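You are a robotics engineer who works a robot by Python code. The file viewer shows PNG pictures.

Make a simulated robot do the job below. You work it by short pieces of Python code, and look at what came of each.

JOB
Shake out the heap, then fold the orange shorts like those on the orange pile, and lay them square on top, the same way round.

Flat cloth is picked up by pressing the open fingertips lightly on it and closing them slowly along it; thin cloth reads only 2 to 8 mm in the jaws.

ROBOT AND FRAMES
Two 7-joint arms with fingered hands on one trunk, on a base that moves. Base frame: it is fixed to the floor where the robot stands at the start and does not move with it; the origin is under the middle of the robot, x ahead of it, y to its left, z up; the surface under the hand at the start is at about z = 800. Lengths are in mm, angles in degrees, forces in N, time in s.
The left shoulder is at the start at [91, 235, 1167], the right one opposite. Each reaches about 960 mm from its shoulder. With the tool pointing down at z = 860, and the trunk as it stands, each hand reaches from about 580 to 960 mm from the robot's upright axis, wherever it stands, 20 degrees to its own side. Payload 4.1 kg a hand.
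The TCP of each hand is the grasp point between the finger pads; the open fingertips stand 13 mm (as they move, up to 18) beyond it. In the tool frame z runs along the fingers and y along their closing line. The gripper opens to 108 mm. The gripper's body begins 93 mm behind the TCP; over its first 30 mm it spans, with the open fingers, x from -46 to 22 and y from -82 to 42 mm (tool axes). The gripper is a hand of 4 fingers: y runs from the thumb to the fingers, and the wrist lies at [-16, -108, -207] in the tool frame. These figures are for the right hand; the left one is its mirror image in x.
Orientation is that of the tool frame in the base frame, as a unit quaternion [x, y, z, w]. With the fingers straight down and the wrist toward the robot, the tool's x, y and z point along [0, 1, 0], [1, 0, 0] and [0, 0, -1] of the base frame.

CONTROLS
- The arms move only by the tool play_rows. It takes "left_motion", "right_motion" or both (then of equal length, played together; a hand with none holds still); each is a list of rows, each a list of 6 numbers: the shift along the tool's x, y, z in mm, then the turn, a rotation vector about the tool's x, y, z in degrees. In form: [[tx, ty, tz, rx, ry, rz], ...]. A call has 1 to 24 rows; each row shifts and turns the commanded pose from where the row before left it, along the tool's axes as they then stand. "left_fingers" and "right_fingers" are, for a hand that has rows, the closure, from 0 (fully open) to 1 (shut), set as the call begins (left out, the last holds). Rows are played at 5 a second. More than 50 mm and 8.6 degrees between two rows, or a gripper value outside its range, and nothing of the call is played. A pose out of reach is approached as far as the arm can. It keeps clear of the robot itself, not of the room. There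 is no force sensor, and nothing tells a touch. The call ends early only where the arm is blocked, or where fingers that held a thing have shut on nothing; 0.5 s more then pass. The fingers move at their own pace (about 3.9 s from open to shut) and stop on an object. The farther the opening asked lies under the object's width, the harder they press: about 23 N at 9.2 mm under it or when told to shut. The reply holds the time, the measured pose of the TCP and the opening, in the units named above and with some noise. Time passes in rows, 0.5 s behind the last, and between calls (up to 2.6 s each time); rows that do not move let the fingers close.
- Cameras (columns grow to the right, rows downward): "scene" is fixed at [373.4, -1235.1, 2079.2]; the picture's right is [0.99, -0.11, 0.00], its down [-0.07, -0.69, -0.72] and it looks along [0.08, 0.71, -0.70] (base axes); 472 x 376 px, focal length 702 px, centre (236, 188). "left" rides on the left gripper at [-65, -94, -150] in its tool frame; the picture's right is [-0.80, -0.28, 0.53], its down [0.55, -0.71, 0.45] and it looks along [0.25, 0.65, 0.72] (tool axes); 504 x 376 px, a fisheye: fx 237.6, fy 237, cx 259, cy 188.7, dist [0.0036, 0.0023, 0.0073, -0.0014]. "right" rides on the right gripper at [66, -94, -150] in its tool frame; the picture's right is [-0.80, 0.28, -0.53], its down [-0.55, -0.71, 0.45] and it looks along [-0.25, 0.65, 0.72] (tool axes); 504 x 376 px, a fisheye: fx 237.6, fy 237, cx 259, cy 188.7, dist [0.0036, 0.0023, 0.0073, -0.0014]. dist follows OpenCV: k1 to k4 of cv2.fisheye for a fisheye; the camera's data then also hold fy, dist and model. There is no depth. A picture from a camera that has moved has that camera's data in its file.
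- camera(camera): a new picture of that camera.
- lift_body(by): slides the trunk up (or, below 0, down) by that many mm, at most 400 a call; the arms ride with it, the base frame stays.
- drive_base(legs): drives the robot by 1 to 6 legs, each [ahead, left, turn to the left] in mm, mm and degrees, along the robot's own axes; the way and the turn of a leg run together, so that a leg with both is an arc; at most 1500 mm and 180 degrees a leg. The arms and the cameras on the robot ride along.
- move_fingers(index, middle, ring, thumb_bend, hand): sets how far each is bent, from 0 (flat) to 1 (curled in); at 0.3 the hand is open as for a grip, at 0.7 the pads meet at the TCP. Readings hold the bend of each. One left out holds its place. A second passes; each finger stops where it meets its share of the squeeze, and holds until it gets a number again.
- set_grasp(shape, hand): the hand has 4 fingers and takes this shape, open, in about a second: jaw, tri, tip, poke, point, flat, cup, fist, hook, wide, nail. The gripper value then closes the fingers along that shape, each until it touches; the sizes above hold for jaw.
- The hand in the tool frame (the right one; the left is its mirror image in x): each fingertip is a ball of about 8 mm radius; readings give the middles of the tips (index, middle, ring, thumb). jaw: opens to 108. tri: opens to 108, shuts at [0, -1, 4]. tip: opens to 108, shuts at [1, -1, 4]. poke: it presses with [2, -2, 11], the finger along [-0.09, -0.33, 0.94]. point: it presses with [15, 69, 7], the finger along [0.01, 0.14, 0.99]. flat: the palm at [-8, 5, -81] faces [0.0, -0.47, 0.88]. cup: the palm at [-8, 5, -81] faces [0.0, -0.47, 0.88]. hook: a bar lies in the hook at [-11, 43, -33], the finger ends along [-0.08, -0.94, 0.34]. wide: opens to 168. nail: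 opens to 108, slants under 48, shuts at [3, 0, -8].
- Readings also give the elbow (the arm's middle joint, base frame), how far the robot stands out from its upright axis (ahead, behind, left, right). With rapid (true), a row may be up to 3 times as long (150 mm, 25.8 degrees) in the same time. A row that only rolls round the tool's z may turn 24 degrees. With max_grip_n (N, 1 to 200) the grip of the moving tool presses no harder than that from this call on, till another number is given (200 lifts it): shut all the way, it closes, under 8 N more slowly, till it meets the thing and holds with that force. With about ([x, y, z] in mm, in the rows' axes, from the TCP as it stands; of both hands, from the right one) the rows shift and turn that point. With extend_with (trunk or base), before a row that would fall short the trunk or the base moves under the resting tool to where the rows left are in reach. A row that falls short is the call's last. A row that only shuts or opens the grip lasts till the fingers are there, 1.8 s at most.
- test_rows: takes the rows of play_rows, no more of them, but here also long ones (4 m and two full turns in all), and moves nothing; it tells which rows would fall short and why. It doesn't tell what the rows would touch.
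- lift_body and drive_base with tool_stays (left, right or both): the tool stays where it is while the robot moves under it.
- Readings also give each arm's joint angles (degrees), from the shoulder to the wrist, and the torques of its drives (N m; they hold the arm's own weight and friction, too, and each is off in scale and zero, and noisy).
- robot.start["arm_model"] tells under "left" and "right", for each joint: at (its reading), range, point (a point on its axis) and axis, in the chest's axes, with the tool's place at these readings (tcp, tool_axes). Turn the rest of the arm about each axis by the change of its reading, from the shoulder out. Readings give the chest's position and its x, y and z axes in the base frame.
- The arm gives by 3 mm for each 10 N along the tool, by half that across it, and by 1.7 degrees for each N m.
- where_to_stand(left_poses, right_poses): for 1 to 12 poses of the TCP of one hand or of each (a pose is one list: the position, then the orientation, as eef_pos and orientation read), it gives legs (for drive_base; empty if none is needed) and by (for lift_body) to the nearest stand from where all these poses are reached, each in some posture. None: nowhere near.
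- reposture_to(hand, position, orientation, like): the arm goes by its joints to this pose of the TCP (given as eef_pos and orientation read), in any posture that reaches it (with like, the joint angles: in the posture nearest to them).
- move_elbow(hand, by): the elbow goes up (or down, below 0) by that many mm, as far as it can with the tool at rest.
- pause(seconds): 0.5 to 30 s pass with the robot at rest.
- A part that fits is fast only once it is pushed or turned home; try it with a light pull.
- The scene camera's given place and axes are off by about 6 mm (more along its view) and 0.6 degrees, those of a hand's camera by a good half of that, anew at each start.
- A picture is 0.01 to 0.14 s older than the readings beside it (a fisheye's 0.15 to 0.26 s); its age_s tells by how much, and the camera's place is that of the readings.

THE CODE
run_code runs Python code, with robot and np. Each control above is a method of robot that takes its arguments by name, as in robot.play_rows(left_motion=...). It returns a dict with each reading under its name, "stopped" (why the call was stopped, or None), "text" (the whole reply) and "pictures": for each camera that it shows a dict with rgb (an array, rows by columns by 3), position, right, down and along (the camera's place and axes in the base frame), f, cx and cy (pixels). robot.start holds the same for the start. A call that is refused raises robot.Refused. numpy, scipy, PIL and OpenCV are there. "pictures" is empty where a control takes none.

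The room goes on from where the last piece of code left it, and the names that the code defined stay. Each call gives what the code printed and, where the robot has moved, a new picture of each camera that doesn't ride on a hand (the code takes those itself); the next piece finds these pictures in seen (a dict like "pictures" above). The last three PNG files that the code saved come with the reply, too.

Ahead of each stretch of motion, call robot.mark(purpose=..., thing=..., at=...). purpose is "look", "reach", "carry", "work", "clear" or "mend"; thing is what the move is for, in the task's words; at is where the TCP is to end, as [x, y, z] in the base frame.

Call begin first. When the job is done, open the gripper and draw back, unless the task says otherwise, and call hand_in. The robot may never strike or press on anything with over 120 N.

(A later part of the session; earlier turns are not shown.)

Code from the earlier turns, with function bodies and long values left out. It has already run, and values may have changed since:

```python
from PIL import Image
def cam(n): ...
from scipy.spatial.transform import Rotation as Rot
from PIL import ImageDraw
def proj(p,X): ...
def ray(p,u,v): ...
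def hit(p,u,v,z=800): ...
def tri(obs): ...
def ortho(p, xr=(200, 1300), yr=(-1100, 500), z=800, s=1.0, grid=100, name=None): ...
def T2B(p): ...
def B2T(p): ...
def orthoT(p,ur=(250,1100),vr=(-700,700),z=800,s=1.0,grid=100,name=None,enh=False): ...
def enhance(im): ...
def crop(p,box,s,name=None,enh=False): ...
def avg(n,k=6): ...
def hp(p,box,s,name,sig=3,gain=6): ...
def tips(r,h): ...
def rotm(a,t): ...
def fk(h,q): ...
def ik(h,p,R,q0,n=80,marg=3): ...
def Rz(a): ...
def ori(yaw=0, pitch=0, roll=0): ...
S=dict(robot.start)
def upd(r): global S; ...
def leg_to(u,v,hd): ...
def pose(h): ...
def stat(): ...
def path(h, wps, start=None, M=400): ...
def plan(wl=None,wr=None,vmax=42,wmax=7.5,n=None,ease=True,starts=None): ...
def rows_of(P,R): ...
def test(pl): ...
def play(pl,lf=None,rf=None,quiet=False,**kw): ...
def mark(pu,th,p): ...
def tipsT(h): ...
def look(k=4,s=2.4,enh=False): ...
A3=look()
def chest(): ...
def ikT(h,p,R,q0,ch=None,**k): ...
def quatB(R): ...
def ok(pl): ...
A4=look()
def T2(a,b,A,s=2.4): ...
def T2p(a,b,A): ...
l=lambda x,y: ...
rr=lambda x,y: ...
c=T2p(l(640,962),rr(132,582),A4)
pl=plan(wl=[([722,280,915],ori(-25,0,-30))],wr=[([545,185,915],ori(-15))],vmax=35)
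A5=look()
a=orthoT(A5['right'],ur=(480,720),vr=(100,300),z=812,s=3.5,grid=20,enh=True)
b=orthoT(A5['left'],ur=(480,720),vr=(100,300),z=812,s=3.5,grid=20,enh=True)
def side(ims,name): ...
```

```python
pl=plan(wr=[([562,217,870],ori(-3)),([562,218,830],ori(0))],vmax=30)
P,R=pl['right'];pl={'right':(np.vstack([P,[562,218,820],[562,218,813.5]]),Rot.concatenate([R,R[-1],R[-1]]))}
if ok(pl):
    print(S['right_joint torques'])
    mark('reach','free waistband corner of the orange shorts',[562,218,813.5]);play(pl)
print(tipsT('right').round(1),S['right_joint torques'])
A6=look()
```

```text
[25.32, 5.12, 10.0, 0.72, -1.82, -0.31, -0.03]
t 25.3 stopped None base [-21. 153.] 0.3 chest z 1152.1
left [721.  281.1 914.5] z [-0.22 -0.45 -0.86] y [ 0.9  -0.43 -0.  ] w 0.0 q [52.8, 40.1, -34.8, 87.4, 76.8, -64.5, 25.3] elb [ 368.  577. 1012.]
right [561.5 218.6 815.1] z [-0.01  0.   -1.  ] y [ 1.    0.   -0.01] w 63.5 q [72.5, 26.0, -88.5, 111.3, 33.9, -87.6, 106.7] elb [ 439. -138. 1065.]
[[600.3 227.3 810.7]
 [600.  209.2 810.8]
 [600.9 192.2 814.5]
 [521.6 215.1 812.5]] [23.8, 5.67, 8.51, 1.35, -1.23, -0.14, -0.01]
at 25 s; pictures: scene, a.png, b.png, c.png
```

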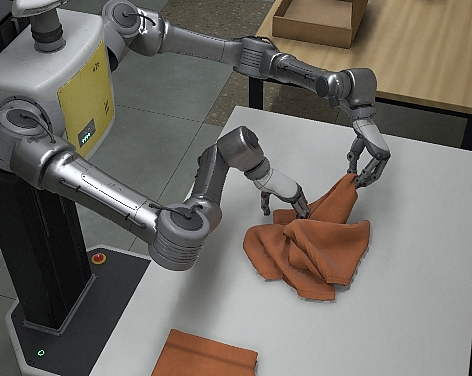

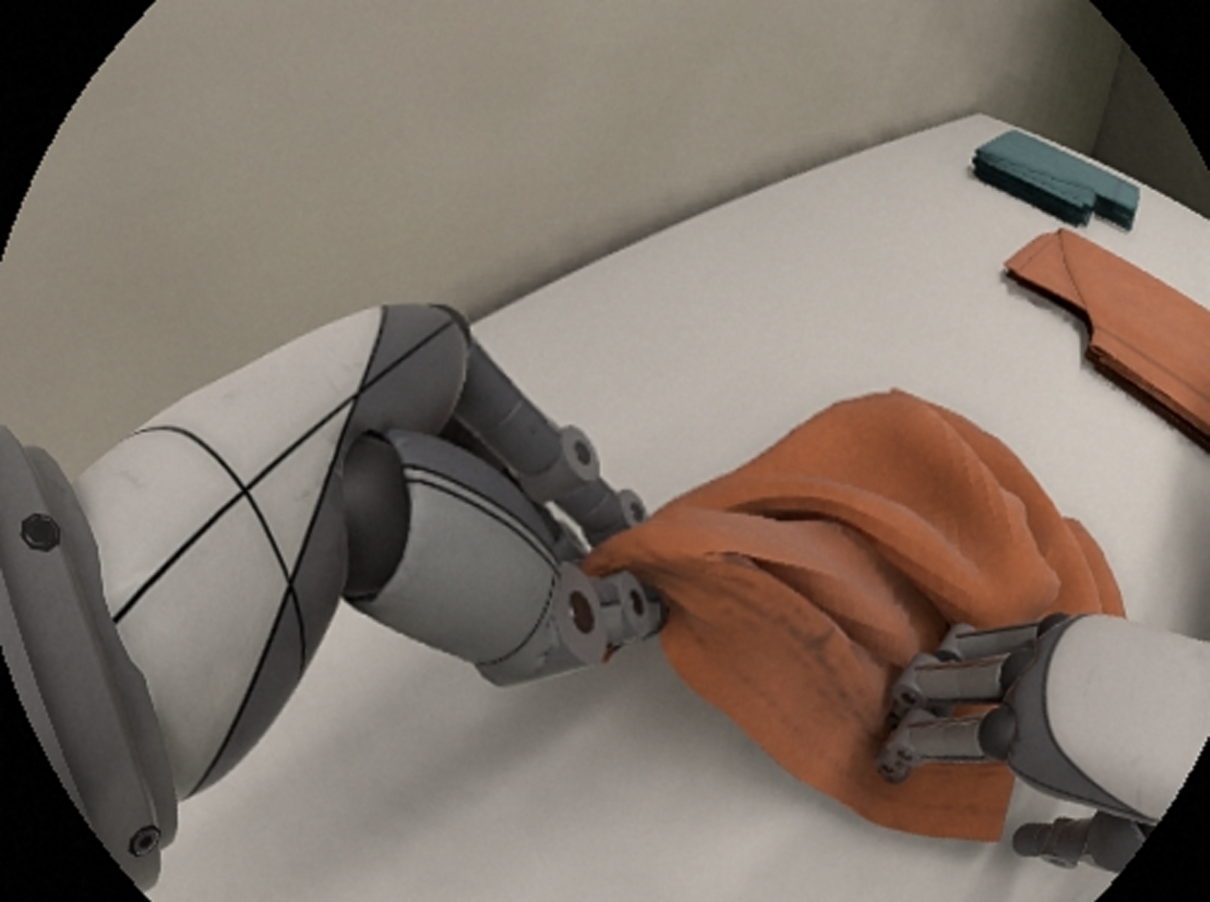

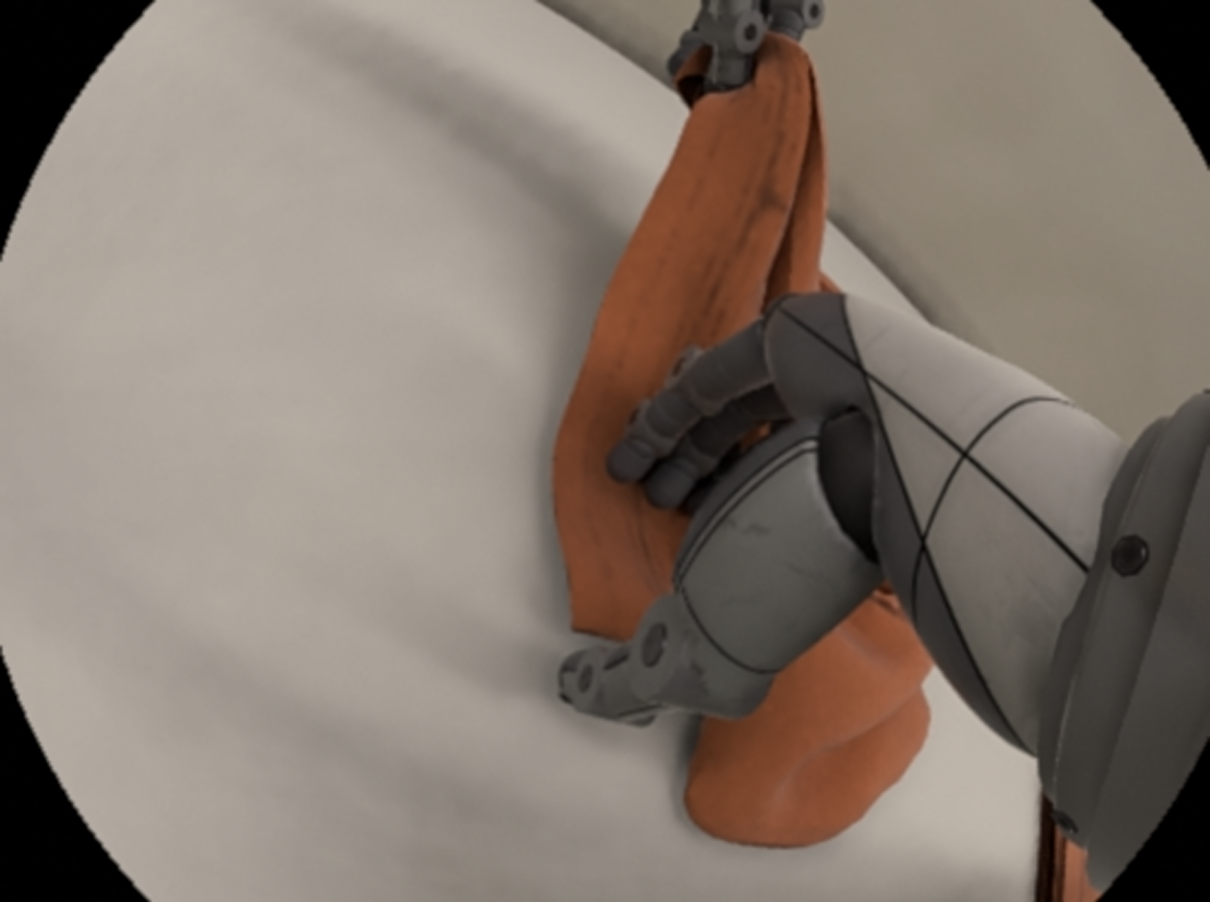

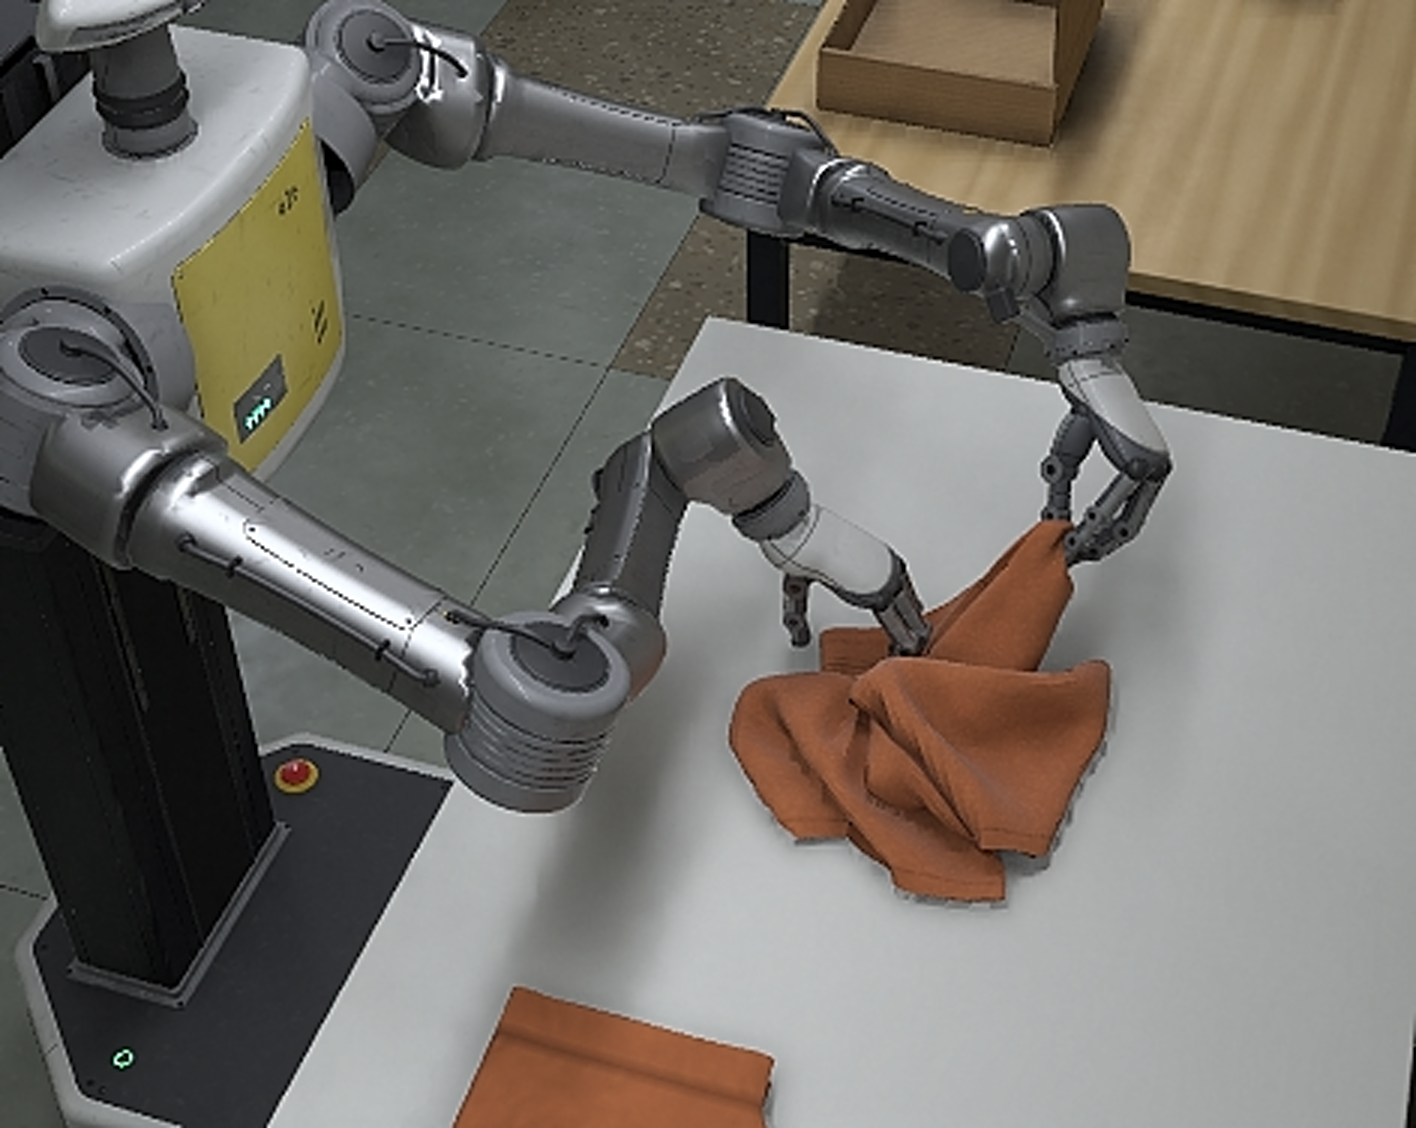

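```python
pL,RL=pose('left')
pl=plan(wl=[(pL+[-32,-10,-15],RL)],n=6)
rows=rows_of(*pl['left'])+[[0]*6]*2
mark('reach','free waistband corner of the orange shorts',[562,218,813.5])
r=upd(robot.play_rows(left_motion=rows,right_motion=[[0]*6]*8,right_fingers=1));stat()
print(S['right_fingertips'],S['right_bend'],S['right_joint torques'])
A7=look()
```

```text
t 28.1 stopped None base [-21. 153.] 0.3 chest z 1152.1
left [689.8 270.7 899.6] z [-0.22 -0.45 -0.86] y [ 0.9  -0.43 -0.  ] w 0.0 q [48.6, 41.1, -35.2, 94.9, 73.5, -63.5, 30.1] elb [349. 590. 993.]
right [562.  218.1 815.1] z [-0.01 -0.   -1.  ] y [ 1.    0.   -0.01] w 0.0 q [72.5, 26.0, -88.5, 111.3, 34.0, -87.5, 106.6] elb [ 439. -138. 1066.]
[[9.1, 2.7, 5.5], [-8.7, 2.9, 5.5], [-27.9, 1.4, -0.2], [0.4, -12.7, 3.6]] [0.7, 0.71, 0.72, 0.7] [24.02, 4.13, 8.44, 1.52, -1.31, -0.12, -0.01]
at 29 s; pictures: scene, a.png, b.png, c.png
```

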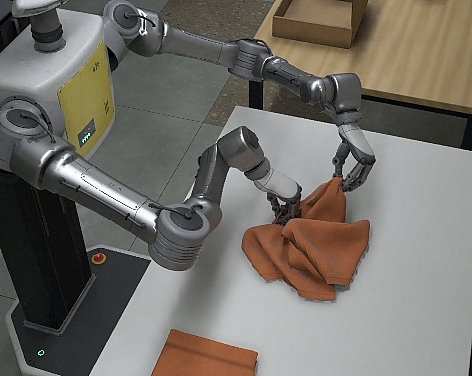

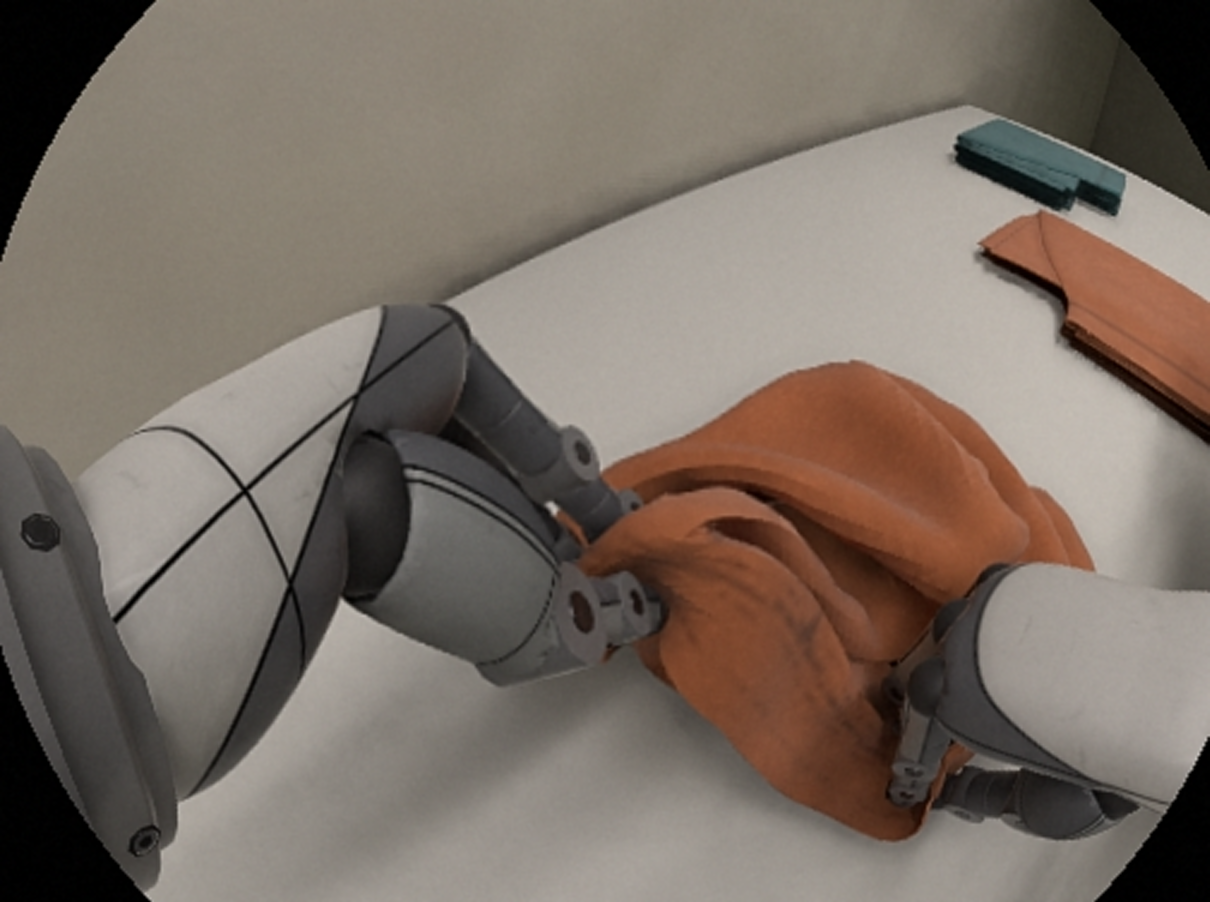

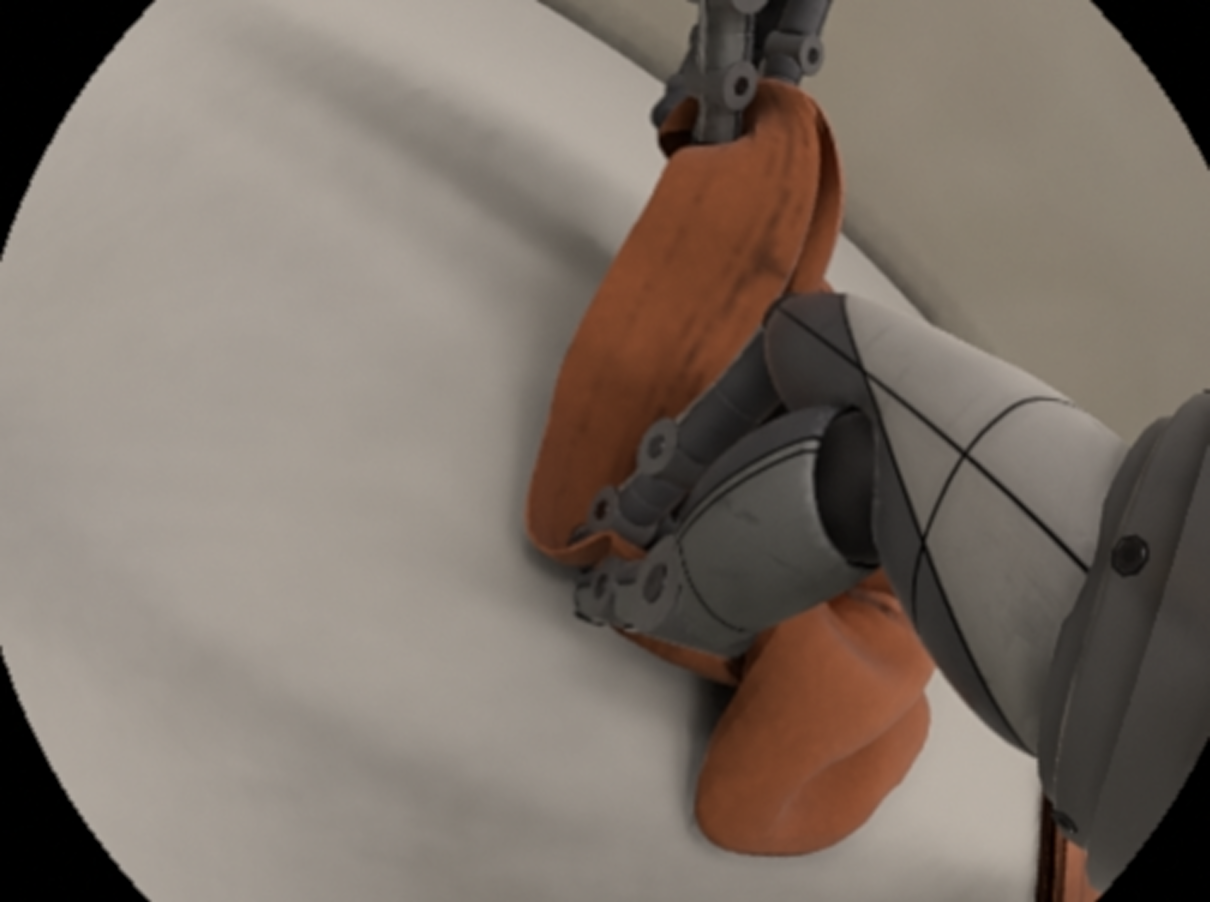

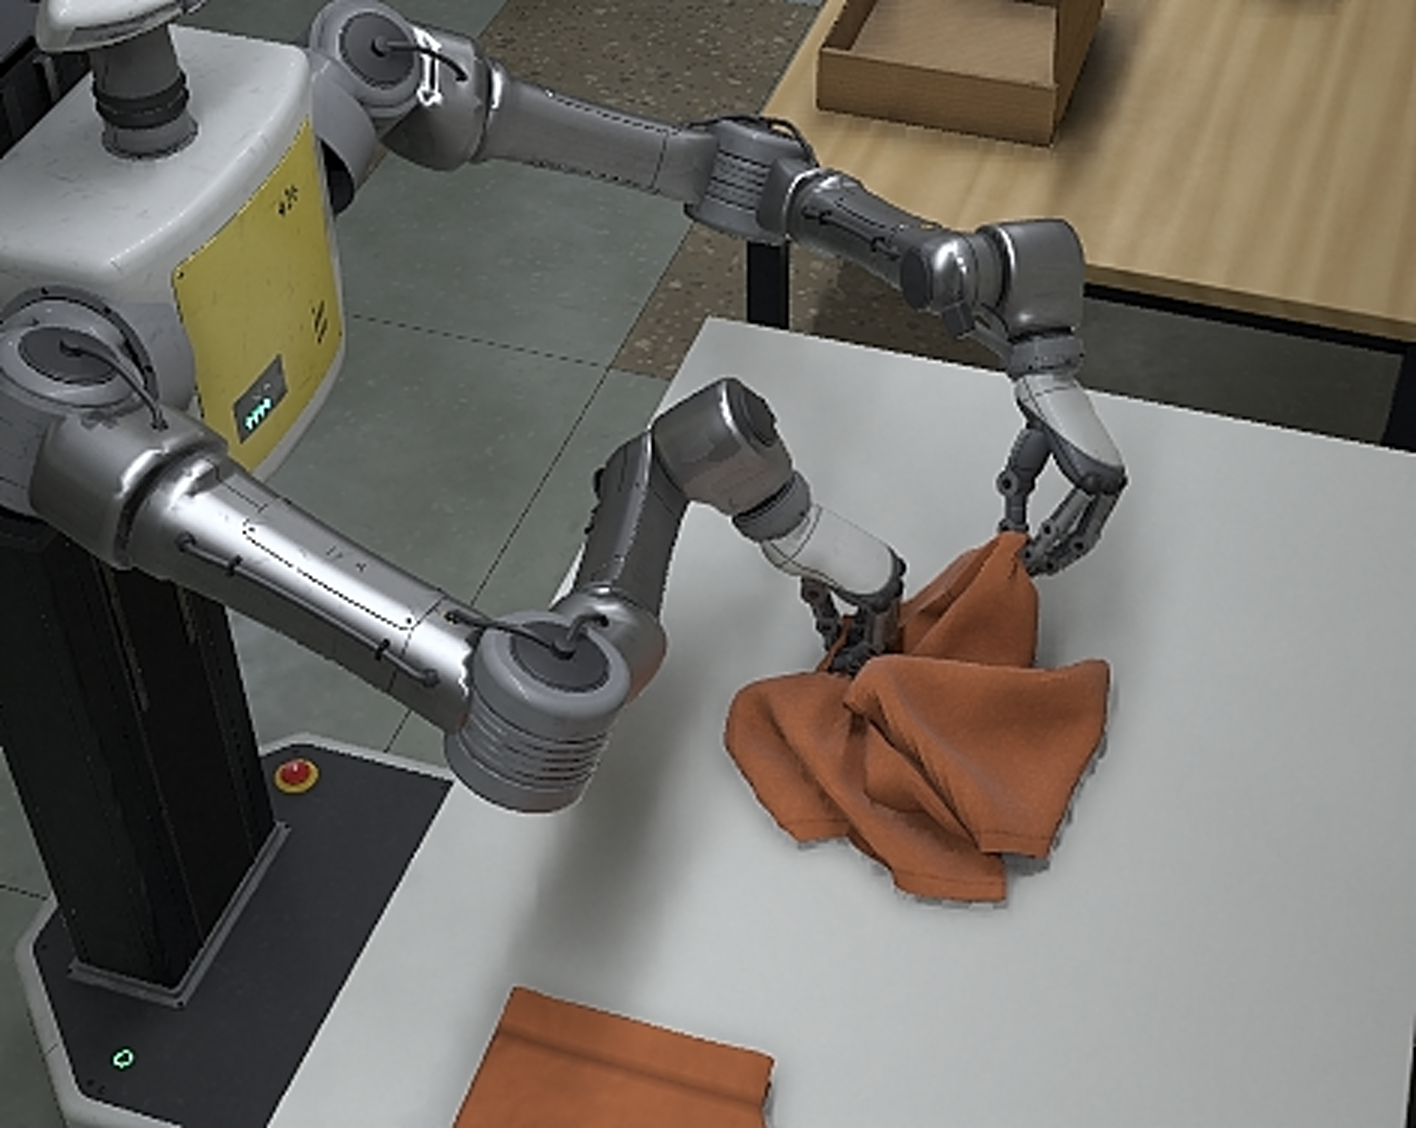

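```python
def pre(pl,k):
    return {h:(np.vstack([P[:1]]*k+[P]),Rot.concatenate([R[0]]*k+[R])) for h,(P,R) in pl.items()}
def post(pl,k):
    return {h:(np.vstack([P]+[P[-1:]]*k),Rot.concatenate([R]+[R[-1]]*k)) for h,(P,R) in pl.items()}
pl=plan(wl=[([700,325,945],ori(-35,5,-25)),([640,440,1010],ori(-70,30,0))],wr=[([558,205,900],ori(5,0)),([590,110,1230],ori(25,25))],vmax=36)
pl=pre(pl,3)
if ok(pl):
    mark('work','the heap (lift it by the waistband corner)',[590,110,1230]);play(pl,lf=0.3)
A8=look()
```

```text
t 32.9 stopped None base [-21. 153.] 0.3 chest z 1152.1
left [ 639.8  439.6 1010.9] z [ 0.17 -0.47 -0.87] y [ 0.3  -0.81  0.5 ] w 76.1 q [37.0, 55.4, -6.6, 96.9, 110.0, -71.1, -40.6] elb [ 268.  684. 1013.]
right [ 589.1  109.9 1228.8] z [ 0.39  0.18 -0.91] y [0.82 0.38 0.43] w 0.0 q [92.8, 62.3, -60.5, 130.6, 54.5, -71.3, 73.9] elb [ 363. -308. 1277.]
at 34 s; pictures: scene, a.png, b.png, c.png
```

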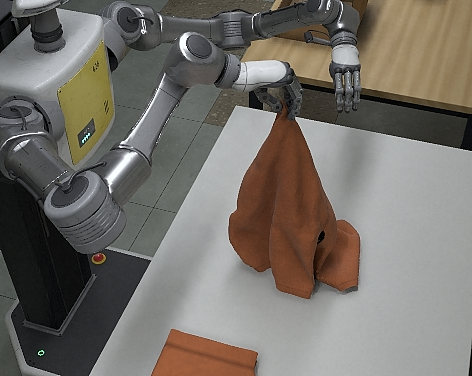

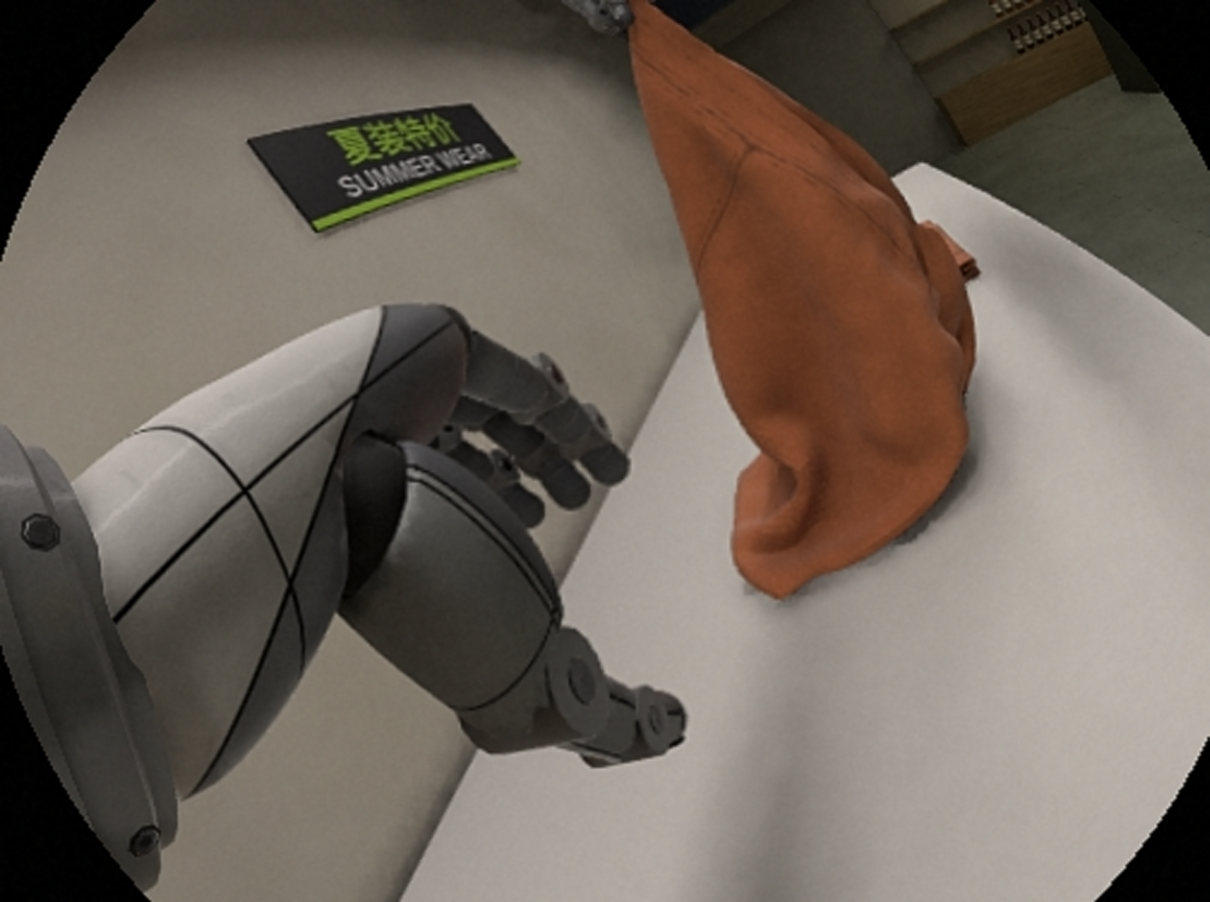

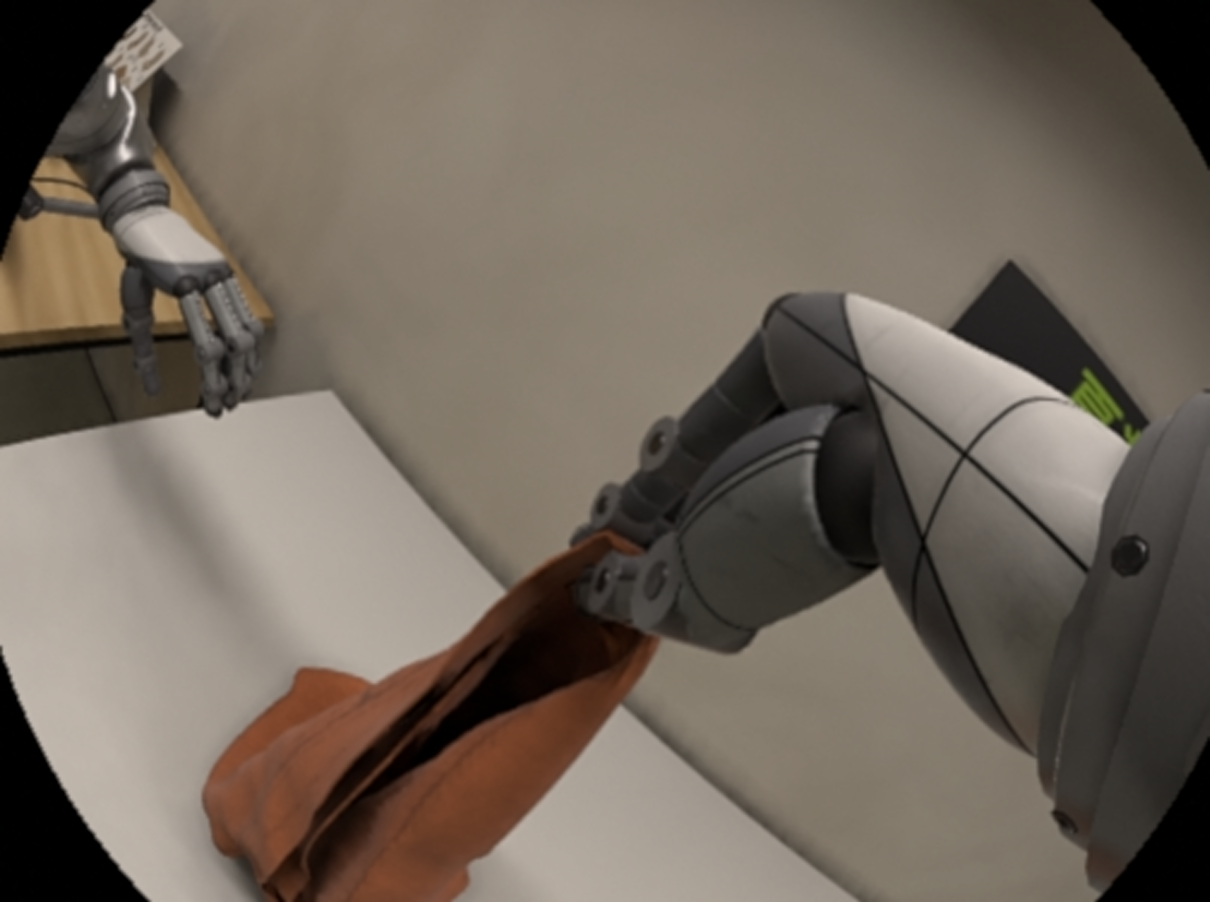

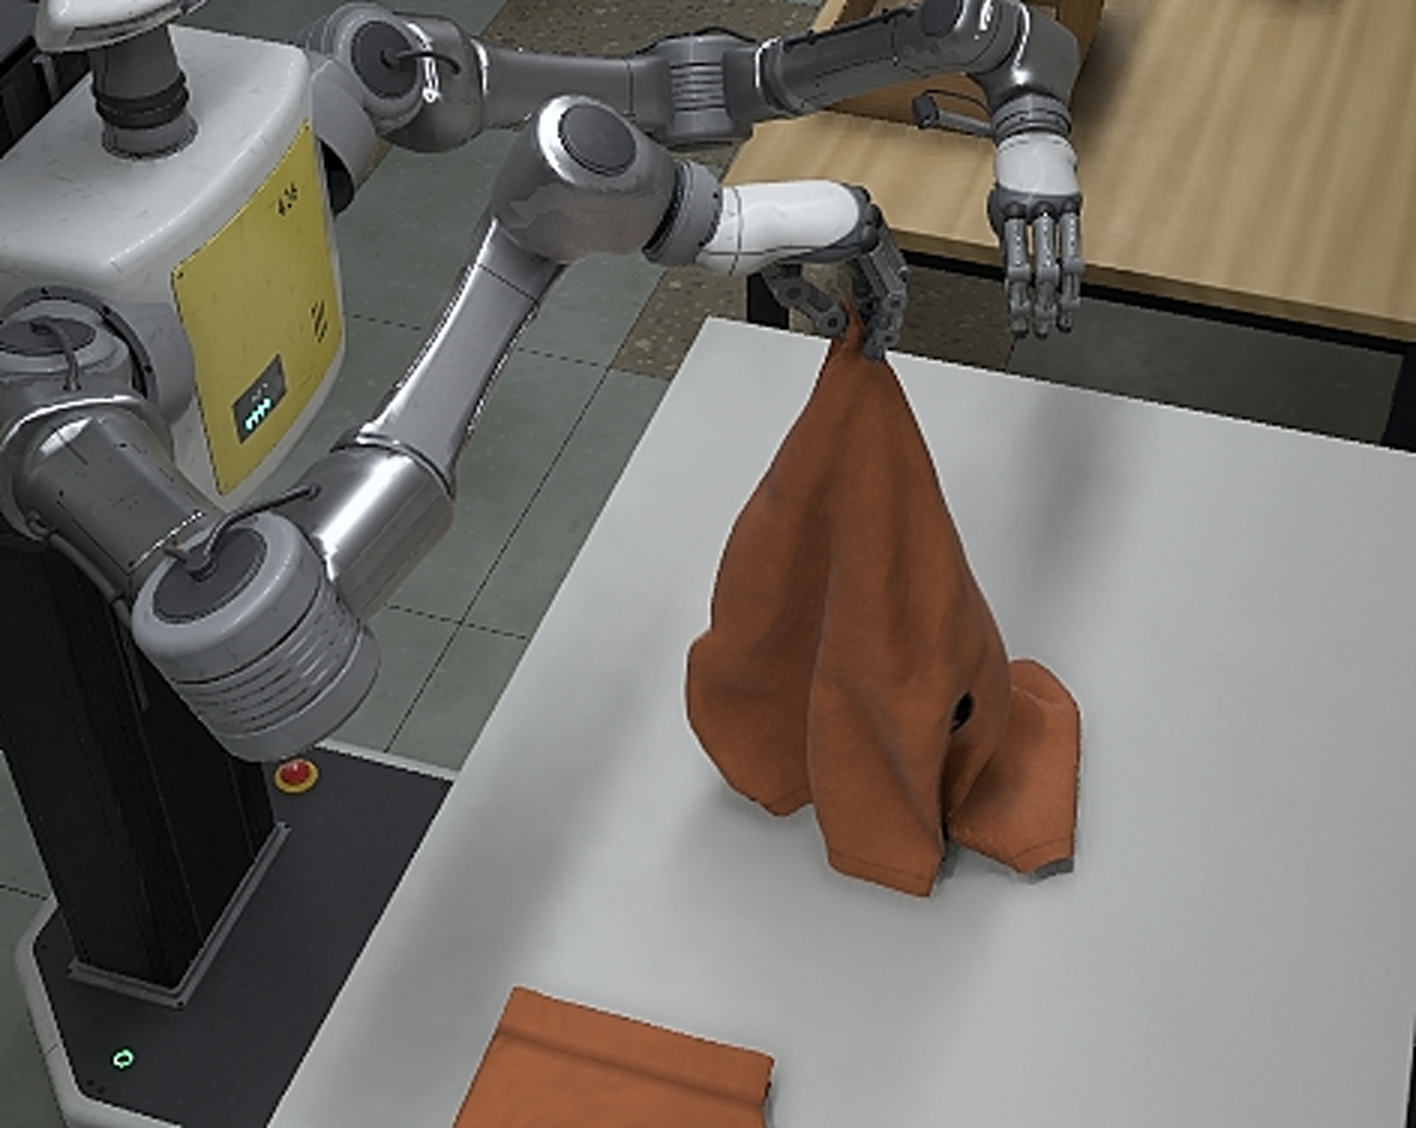

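```python
A8={n:avg(n,12) for n in ['scene','left','right']}
crop(A8['left'],(250,0,430,260),5,'a.png',True)
crop(A8['right'],(70,210,290,376),6,'b.png',True)
crop(A8['scene'],(215,95,375,305),6,'c.png',True)
for h in('left','right'):print(B2T(A8[h]['position']))
```

```text
[ 524.94629976  562.87195913 1095.2       ]
[ 426.37778204  106.61551006 1325.1       ]
at 34 s; pictures: a.png, b.png, c.png
```

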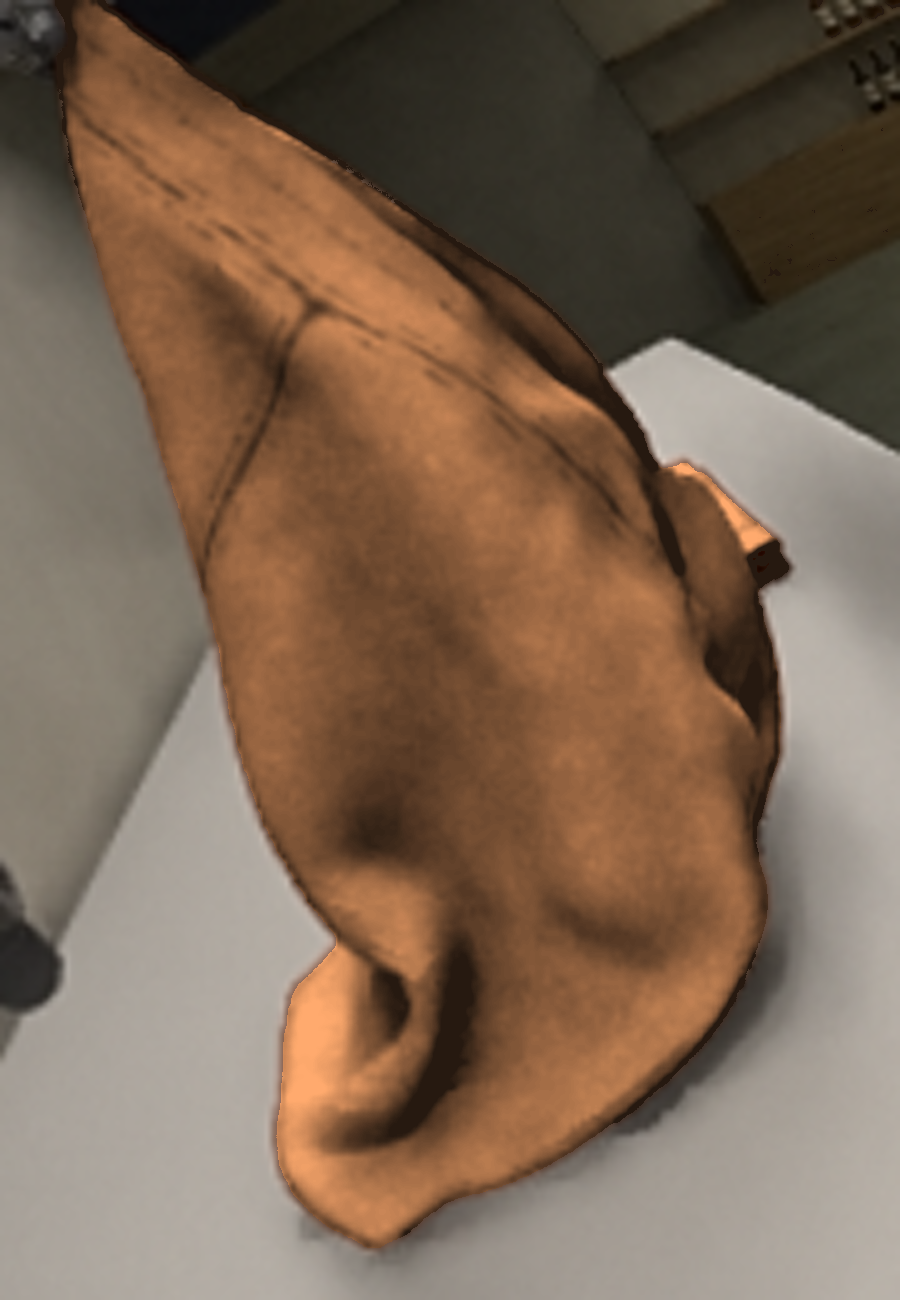

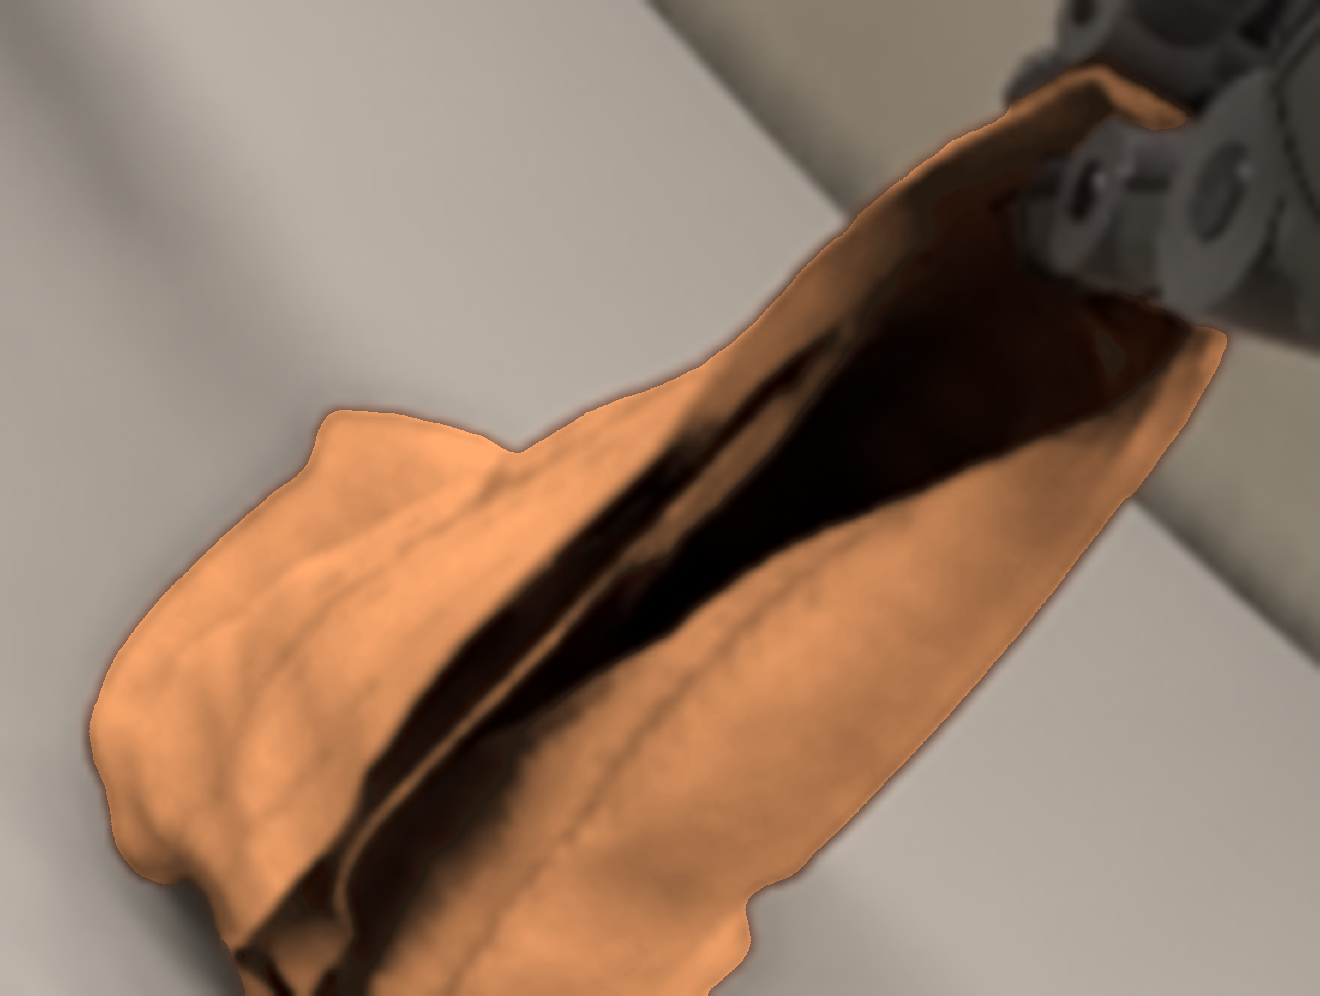

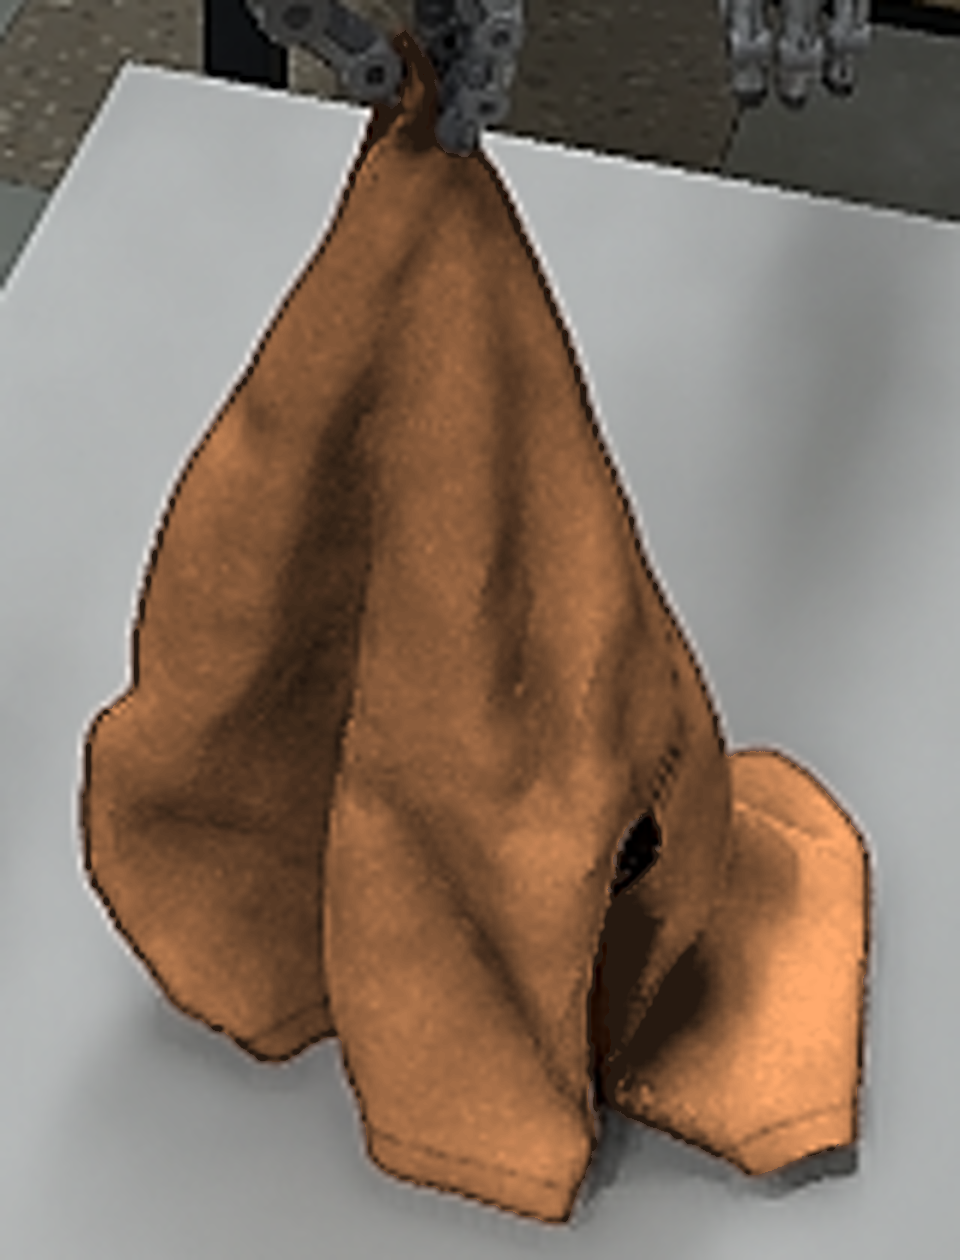

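```python
pR,RR=pose('right')
def onsphere(p,u,v,c,r):
    d=B2T(ray(p,u,v));o=B2T(p['position']);b=d@(o-c);q=b*b-((o-c)@(o-c)-r*r);return o+d*(-b+np.sqrt(q))
for r_ in(320,340,360):
    X=onsphere(A8['right'],70+270/6,210+965/6,pR,r_);print(r_,X.round(),((proj(A8['left'],T2B(X))-[250,0])*5).round())
# band edge points matched along epipolar lines
im=crop(A8['left'],(250,0,430,260),5,None,True);D=ImageDraw.Draw(im)
for (x,y),c in [((238,945),'red'),((370,770),'blue'),((345,915),'green'),((130,870),'cyan'),((480,480),'yellow'),((670,630),'magenta')]:
    o=A8['right']['position'];d=ray(A8['right'],70+x/6,210+y/6)
    pts=(proj(A8['left'],o+np.outer(np.arange(200,560,40),d))-[250,0])*5
    D.line([tuple(q) for q in pts],fill=c)
    for t,q in zip(np.arange(200,560,40),pts):D.text(tuple(q),str(t),fill=c)
    print(c,[B2T(o+t*d).round() for t in(300,400,440)])
im.save('a.png')
```

```text
320 [518. 108. 917.] [682. 626.]
340 [522. 108. 895.] [694. 677.]
360 [527. 108. 874.] [705. 726.]
red [array([ 490.,  114., 1032.]), array([511., 117., 934.]), array([519., 118., 895.])]
blue [array([ 531.,  123., 1045.]), array([566., 129., 951.]), array([581., 131., 914.])]
green [array([ 509.,  106., 1037.]), array([537., 106., 941.]), array([548., 105., 902.])]
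cyan [array([ 483.,  136., 1032.]), array([502., 146., 934.]), array([510., 150., 895.])]
yellow [array([ 581.,  152., 1072.]), array([633., 167., 988.]), array([653., 173., 954.])]
magenta [array([ 590.,  105., 1073.]), array([644., 105., 990.]), array([666., 105., 956.])]
at 34 s; pictures: a.png
```

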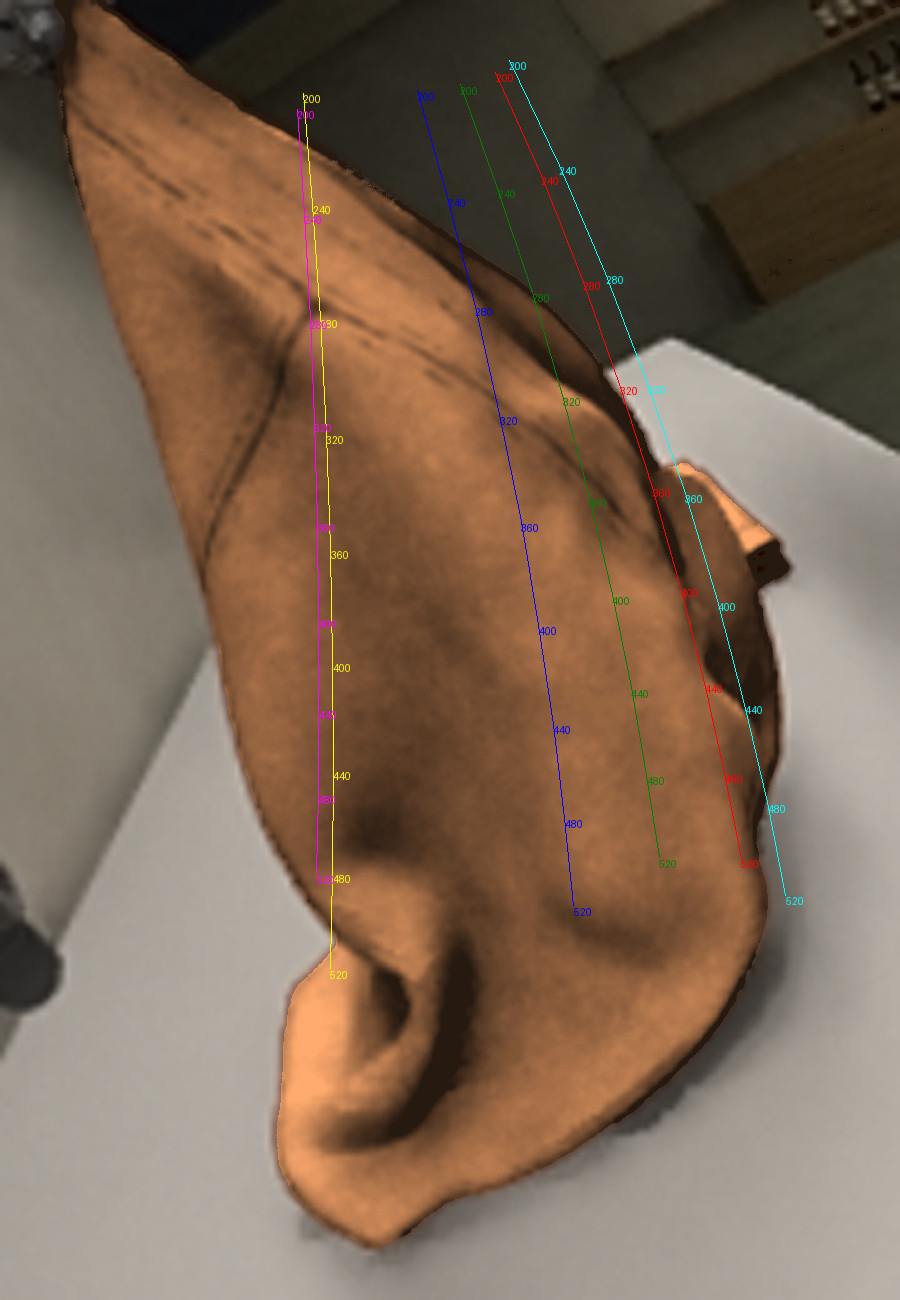

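```python
mark('work','the heap (lift it clear of the table)',[590,110,1430])
r=upd(robot.lift_body(by=200));stat()
pl=plan(wr=[([640,30,1520],ori(-35,0,55))],vmax=25)
if ok(pl):
    mark('work','the heap (lift it clear of the table)',[640,30,1520]);play(pl)
A9=look()
```

```text
t 37.5 stopped None base [-21. 153.] 0.3 chest z 1352.1
left [ 640.  439. 1210.] z [ 0.17 -0.47 -0.87] y [ 0.3  -0.81  0.5 ] w 76.1 q [36.9, 55.6, -6.9, 97.1, 110.1, -70.8, -40.5] elb [ 266.  684. 1213.]
right [ 590.1  109.9 1427.6] z [ 0.39  0.18 -0.91] y [0.82 0.38 0.43] w 0.0 q [93.0, 62.5, -60.9, 130.7, 54.2, -71.1, 74.2] elb [ 363. -309. 1478.]
t 41.4 stopped None base [-21. 153.] 0.3 chest z 1352.9
left [ 639.6  438.8 1210.9] z [ 0.17 -0.47 -0.87] y [ 0.3  -0.81  0.5 ] w 76.1 q [36.9, 55.6, -6.9, 97.2, 110.1, -70.8, -40.5] elb [ 266.  684. 1214.]
right [ 638.3   29.4 1521.3] z [ 0.47  0.67 -0.58] y [ 0.82 -0.57  0.01] w 0.0 q [86.9, 66.6, -45.9, 123.9, 59.1, -81.9, 131.8] elb [ 342. -339. 1461.]
at 46 s; pictures: scene, a.png, b.png, c.png
```

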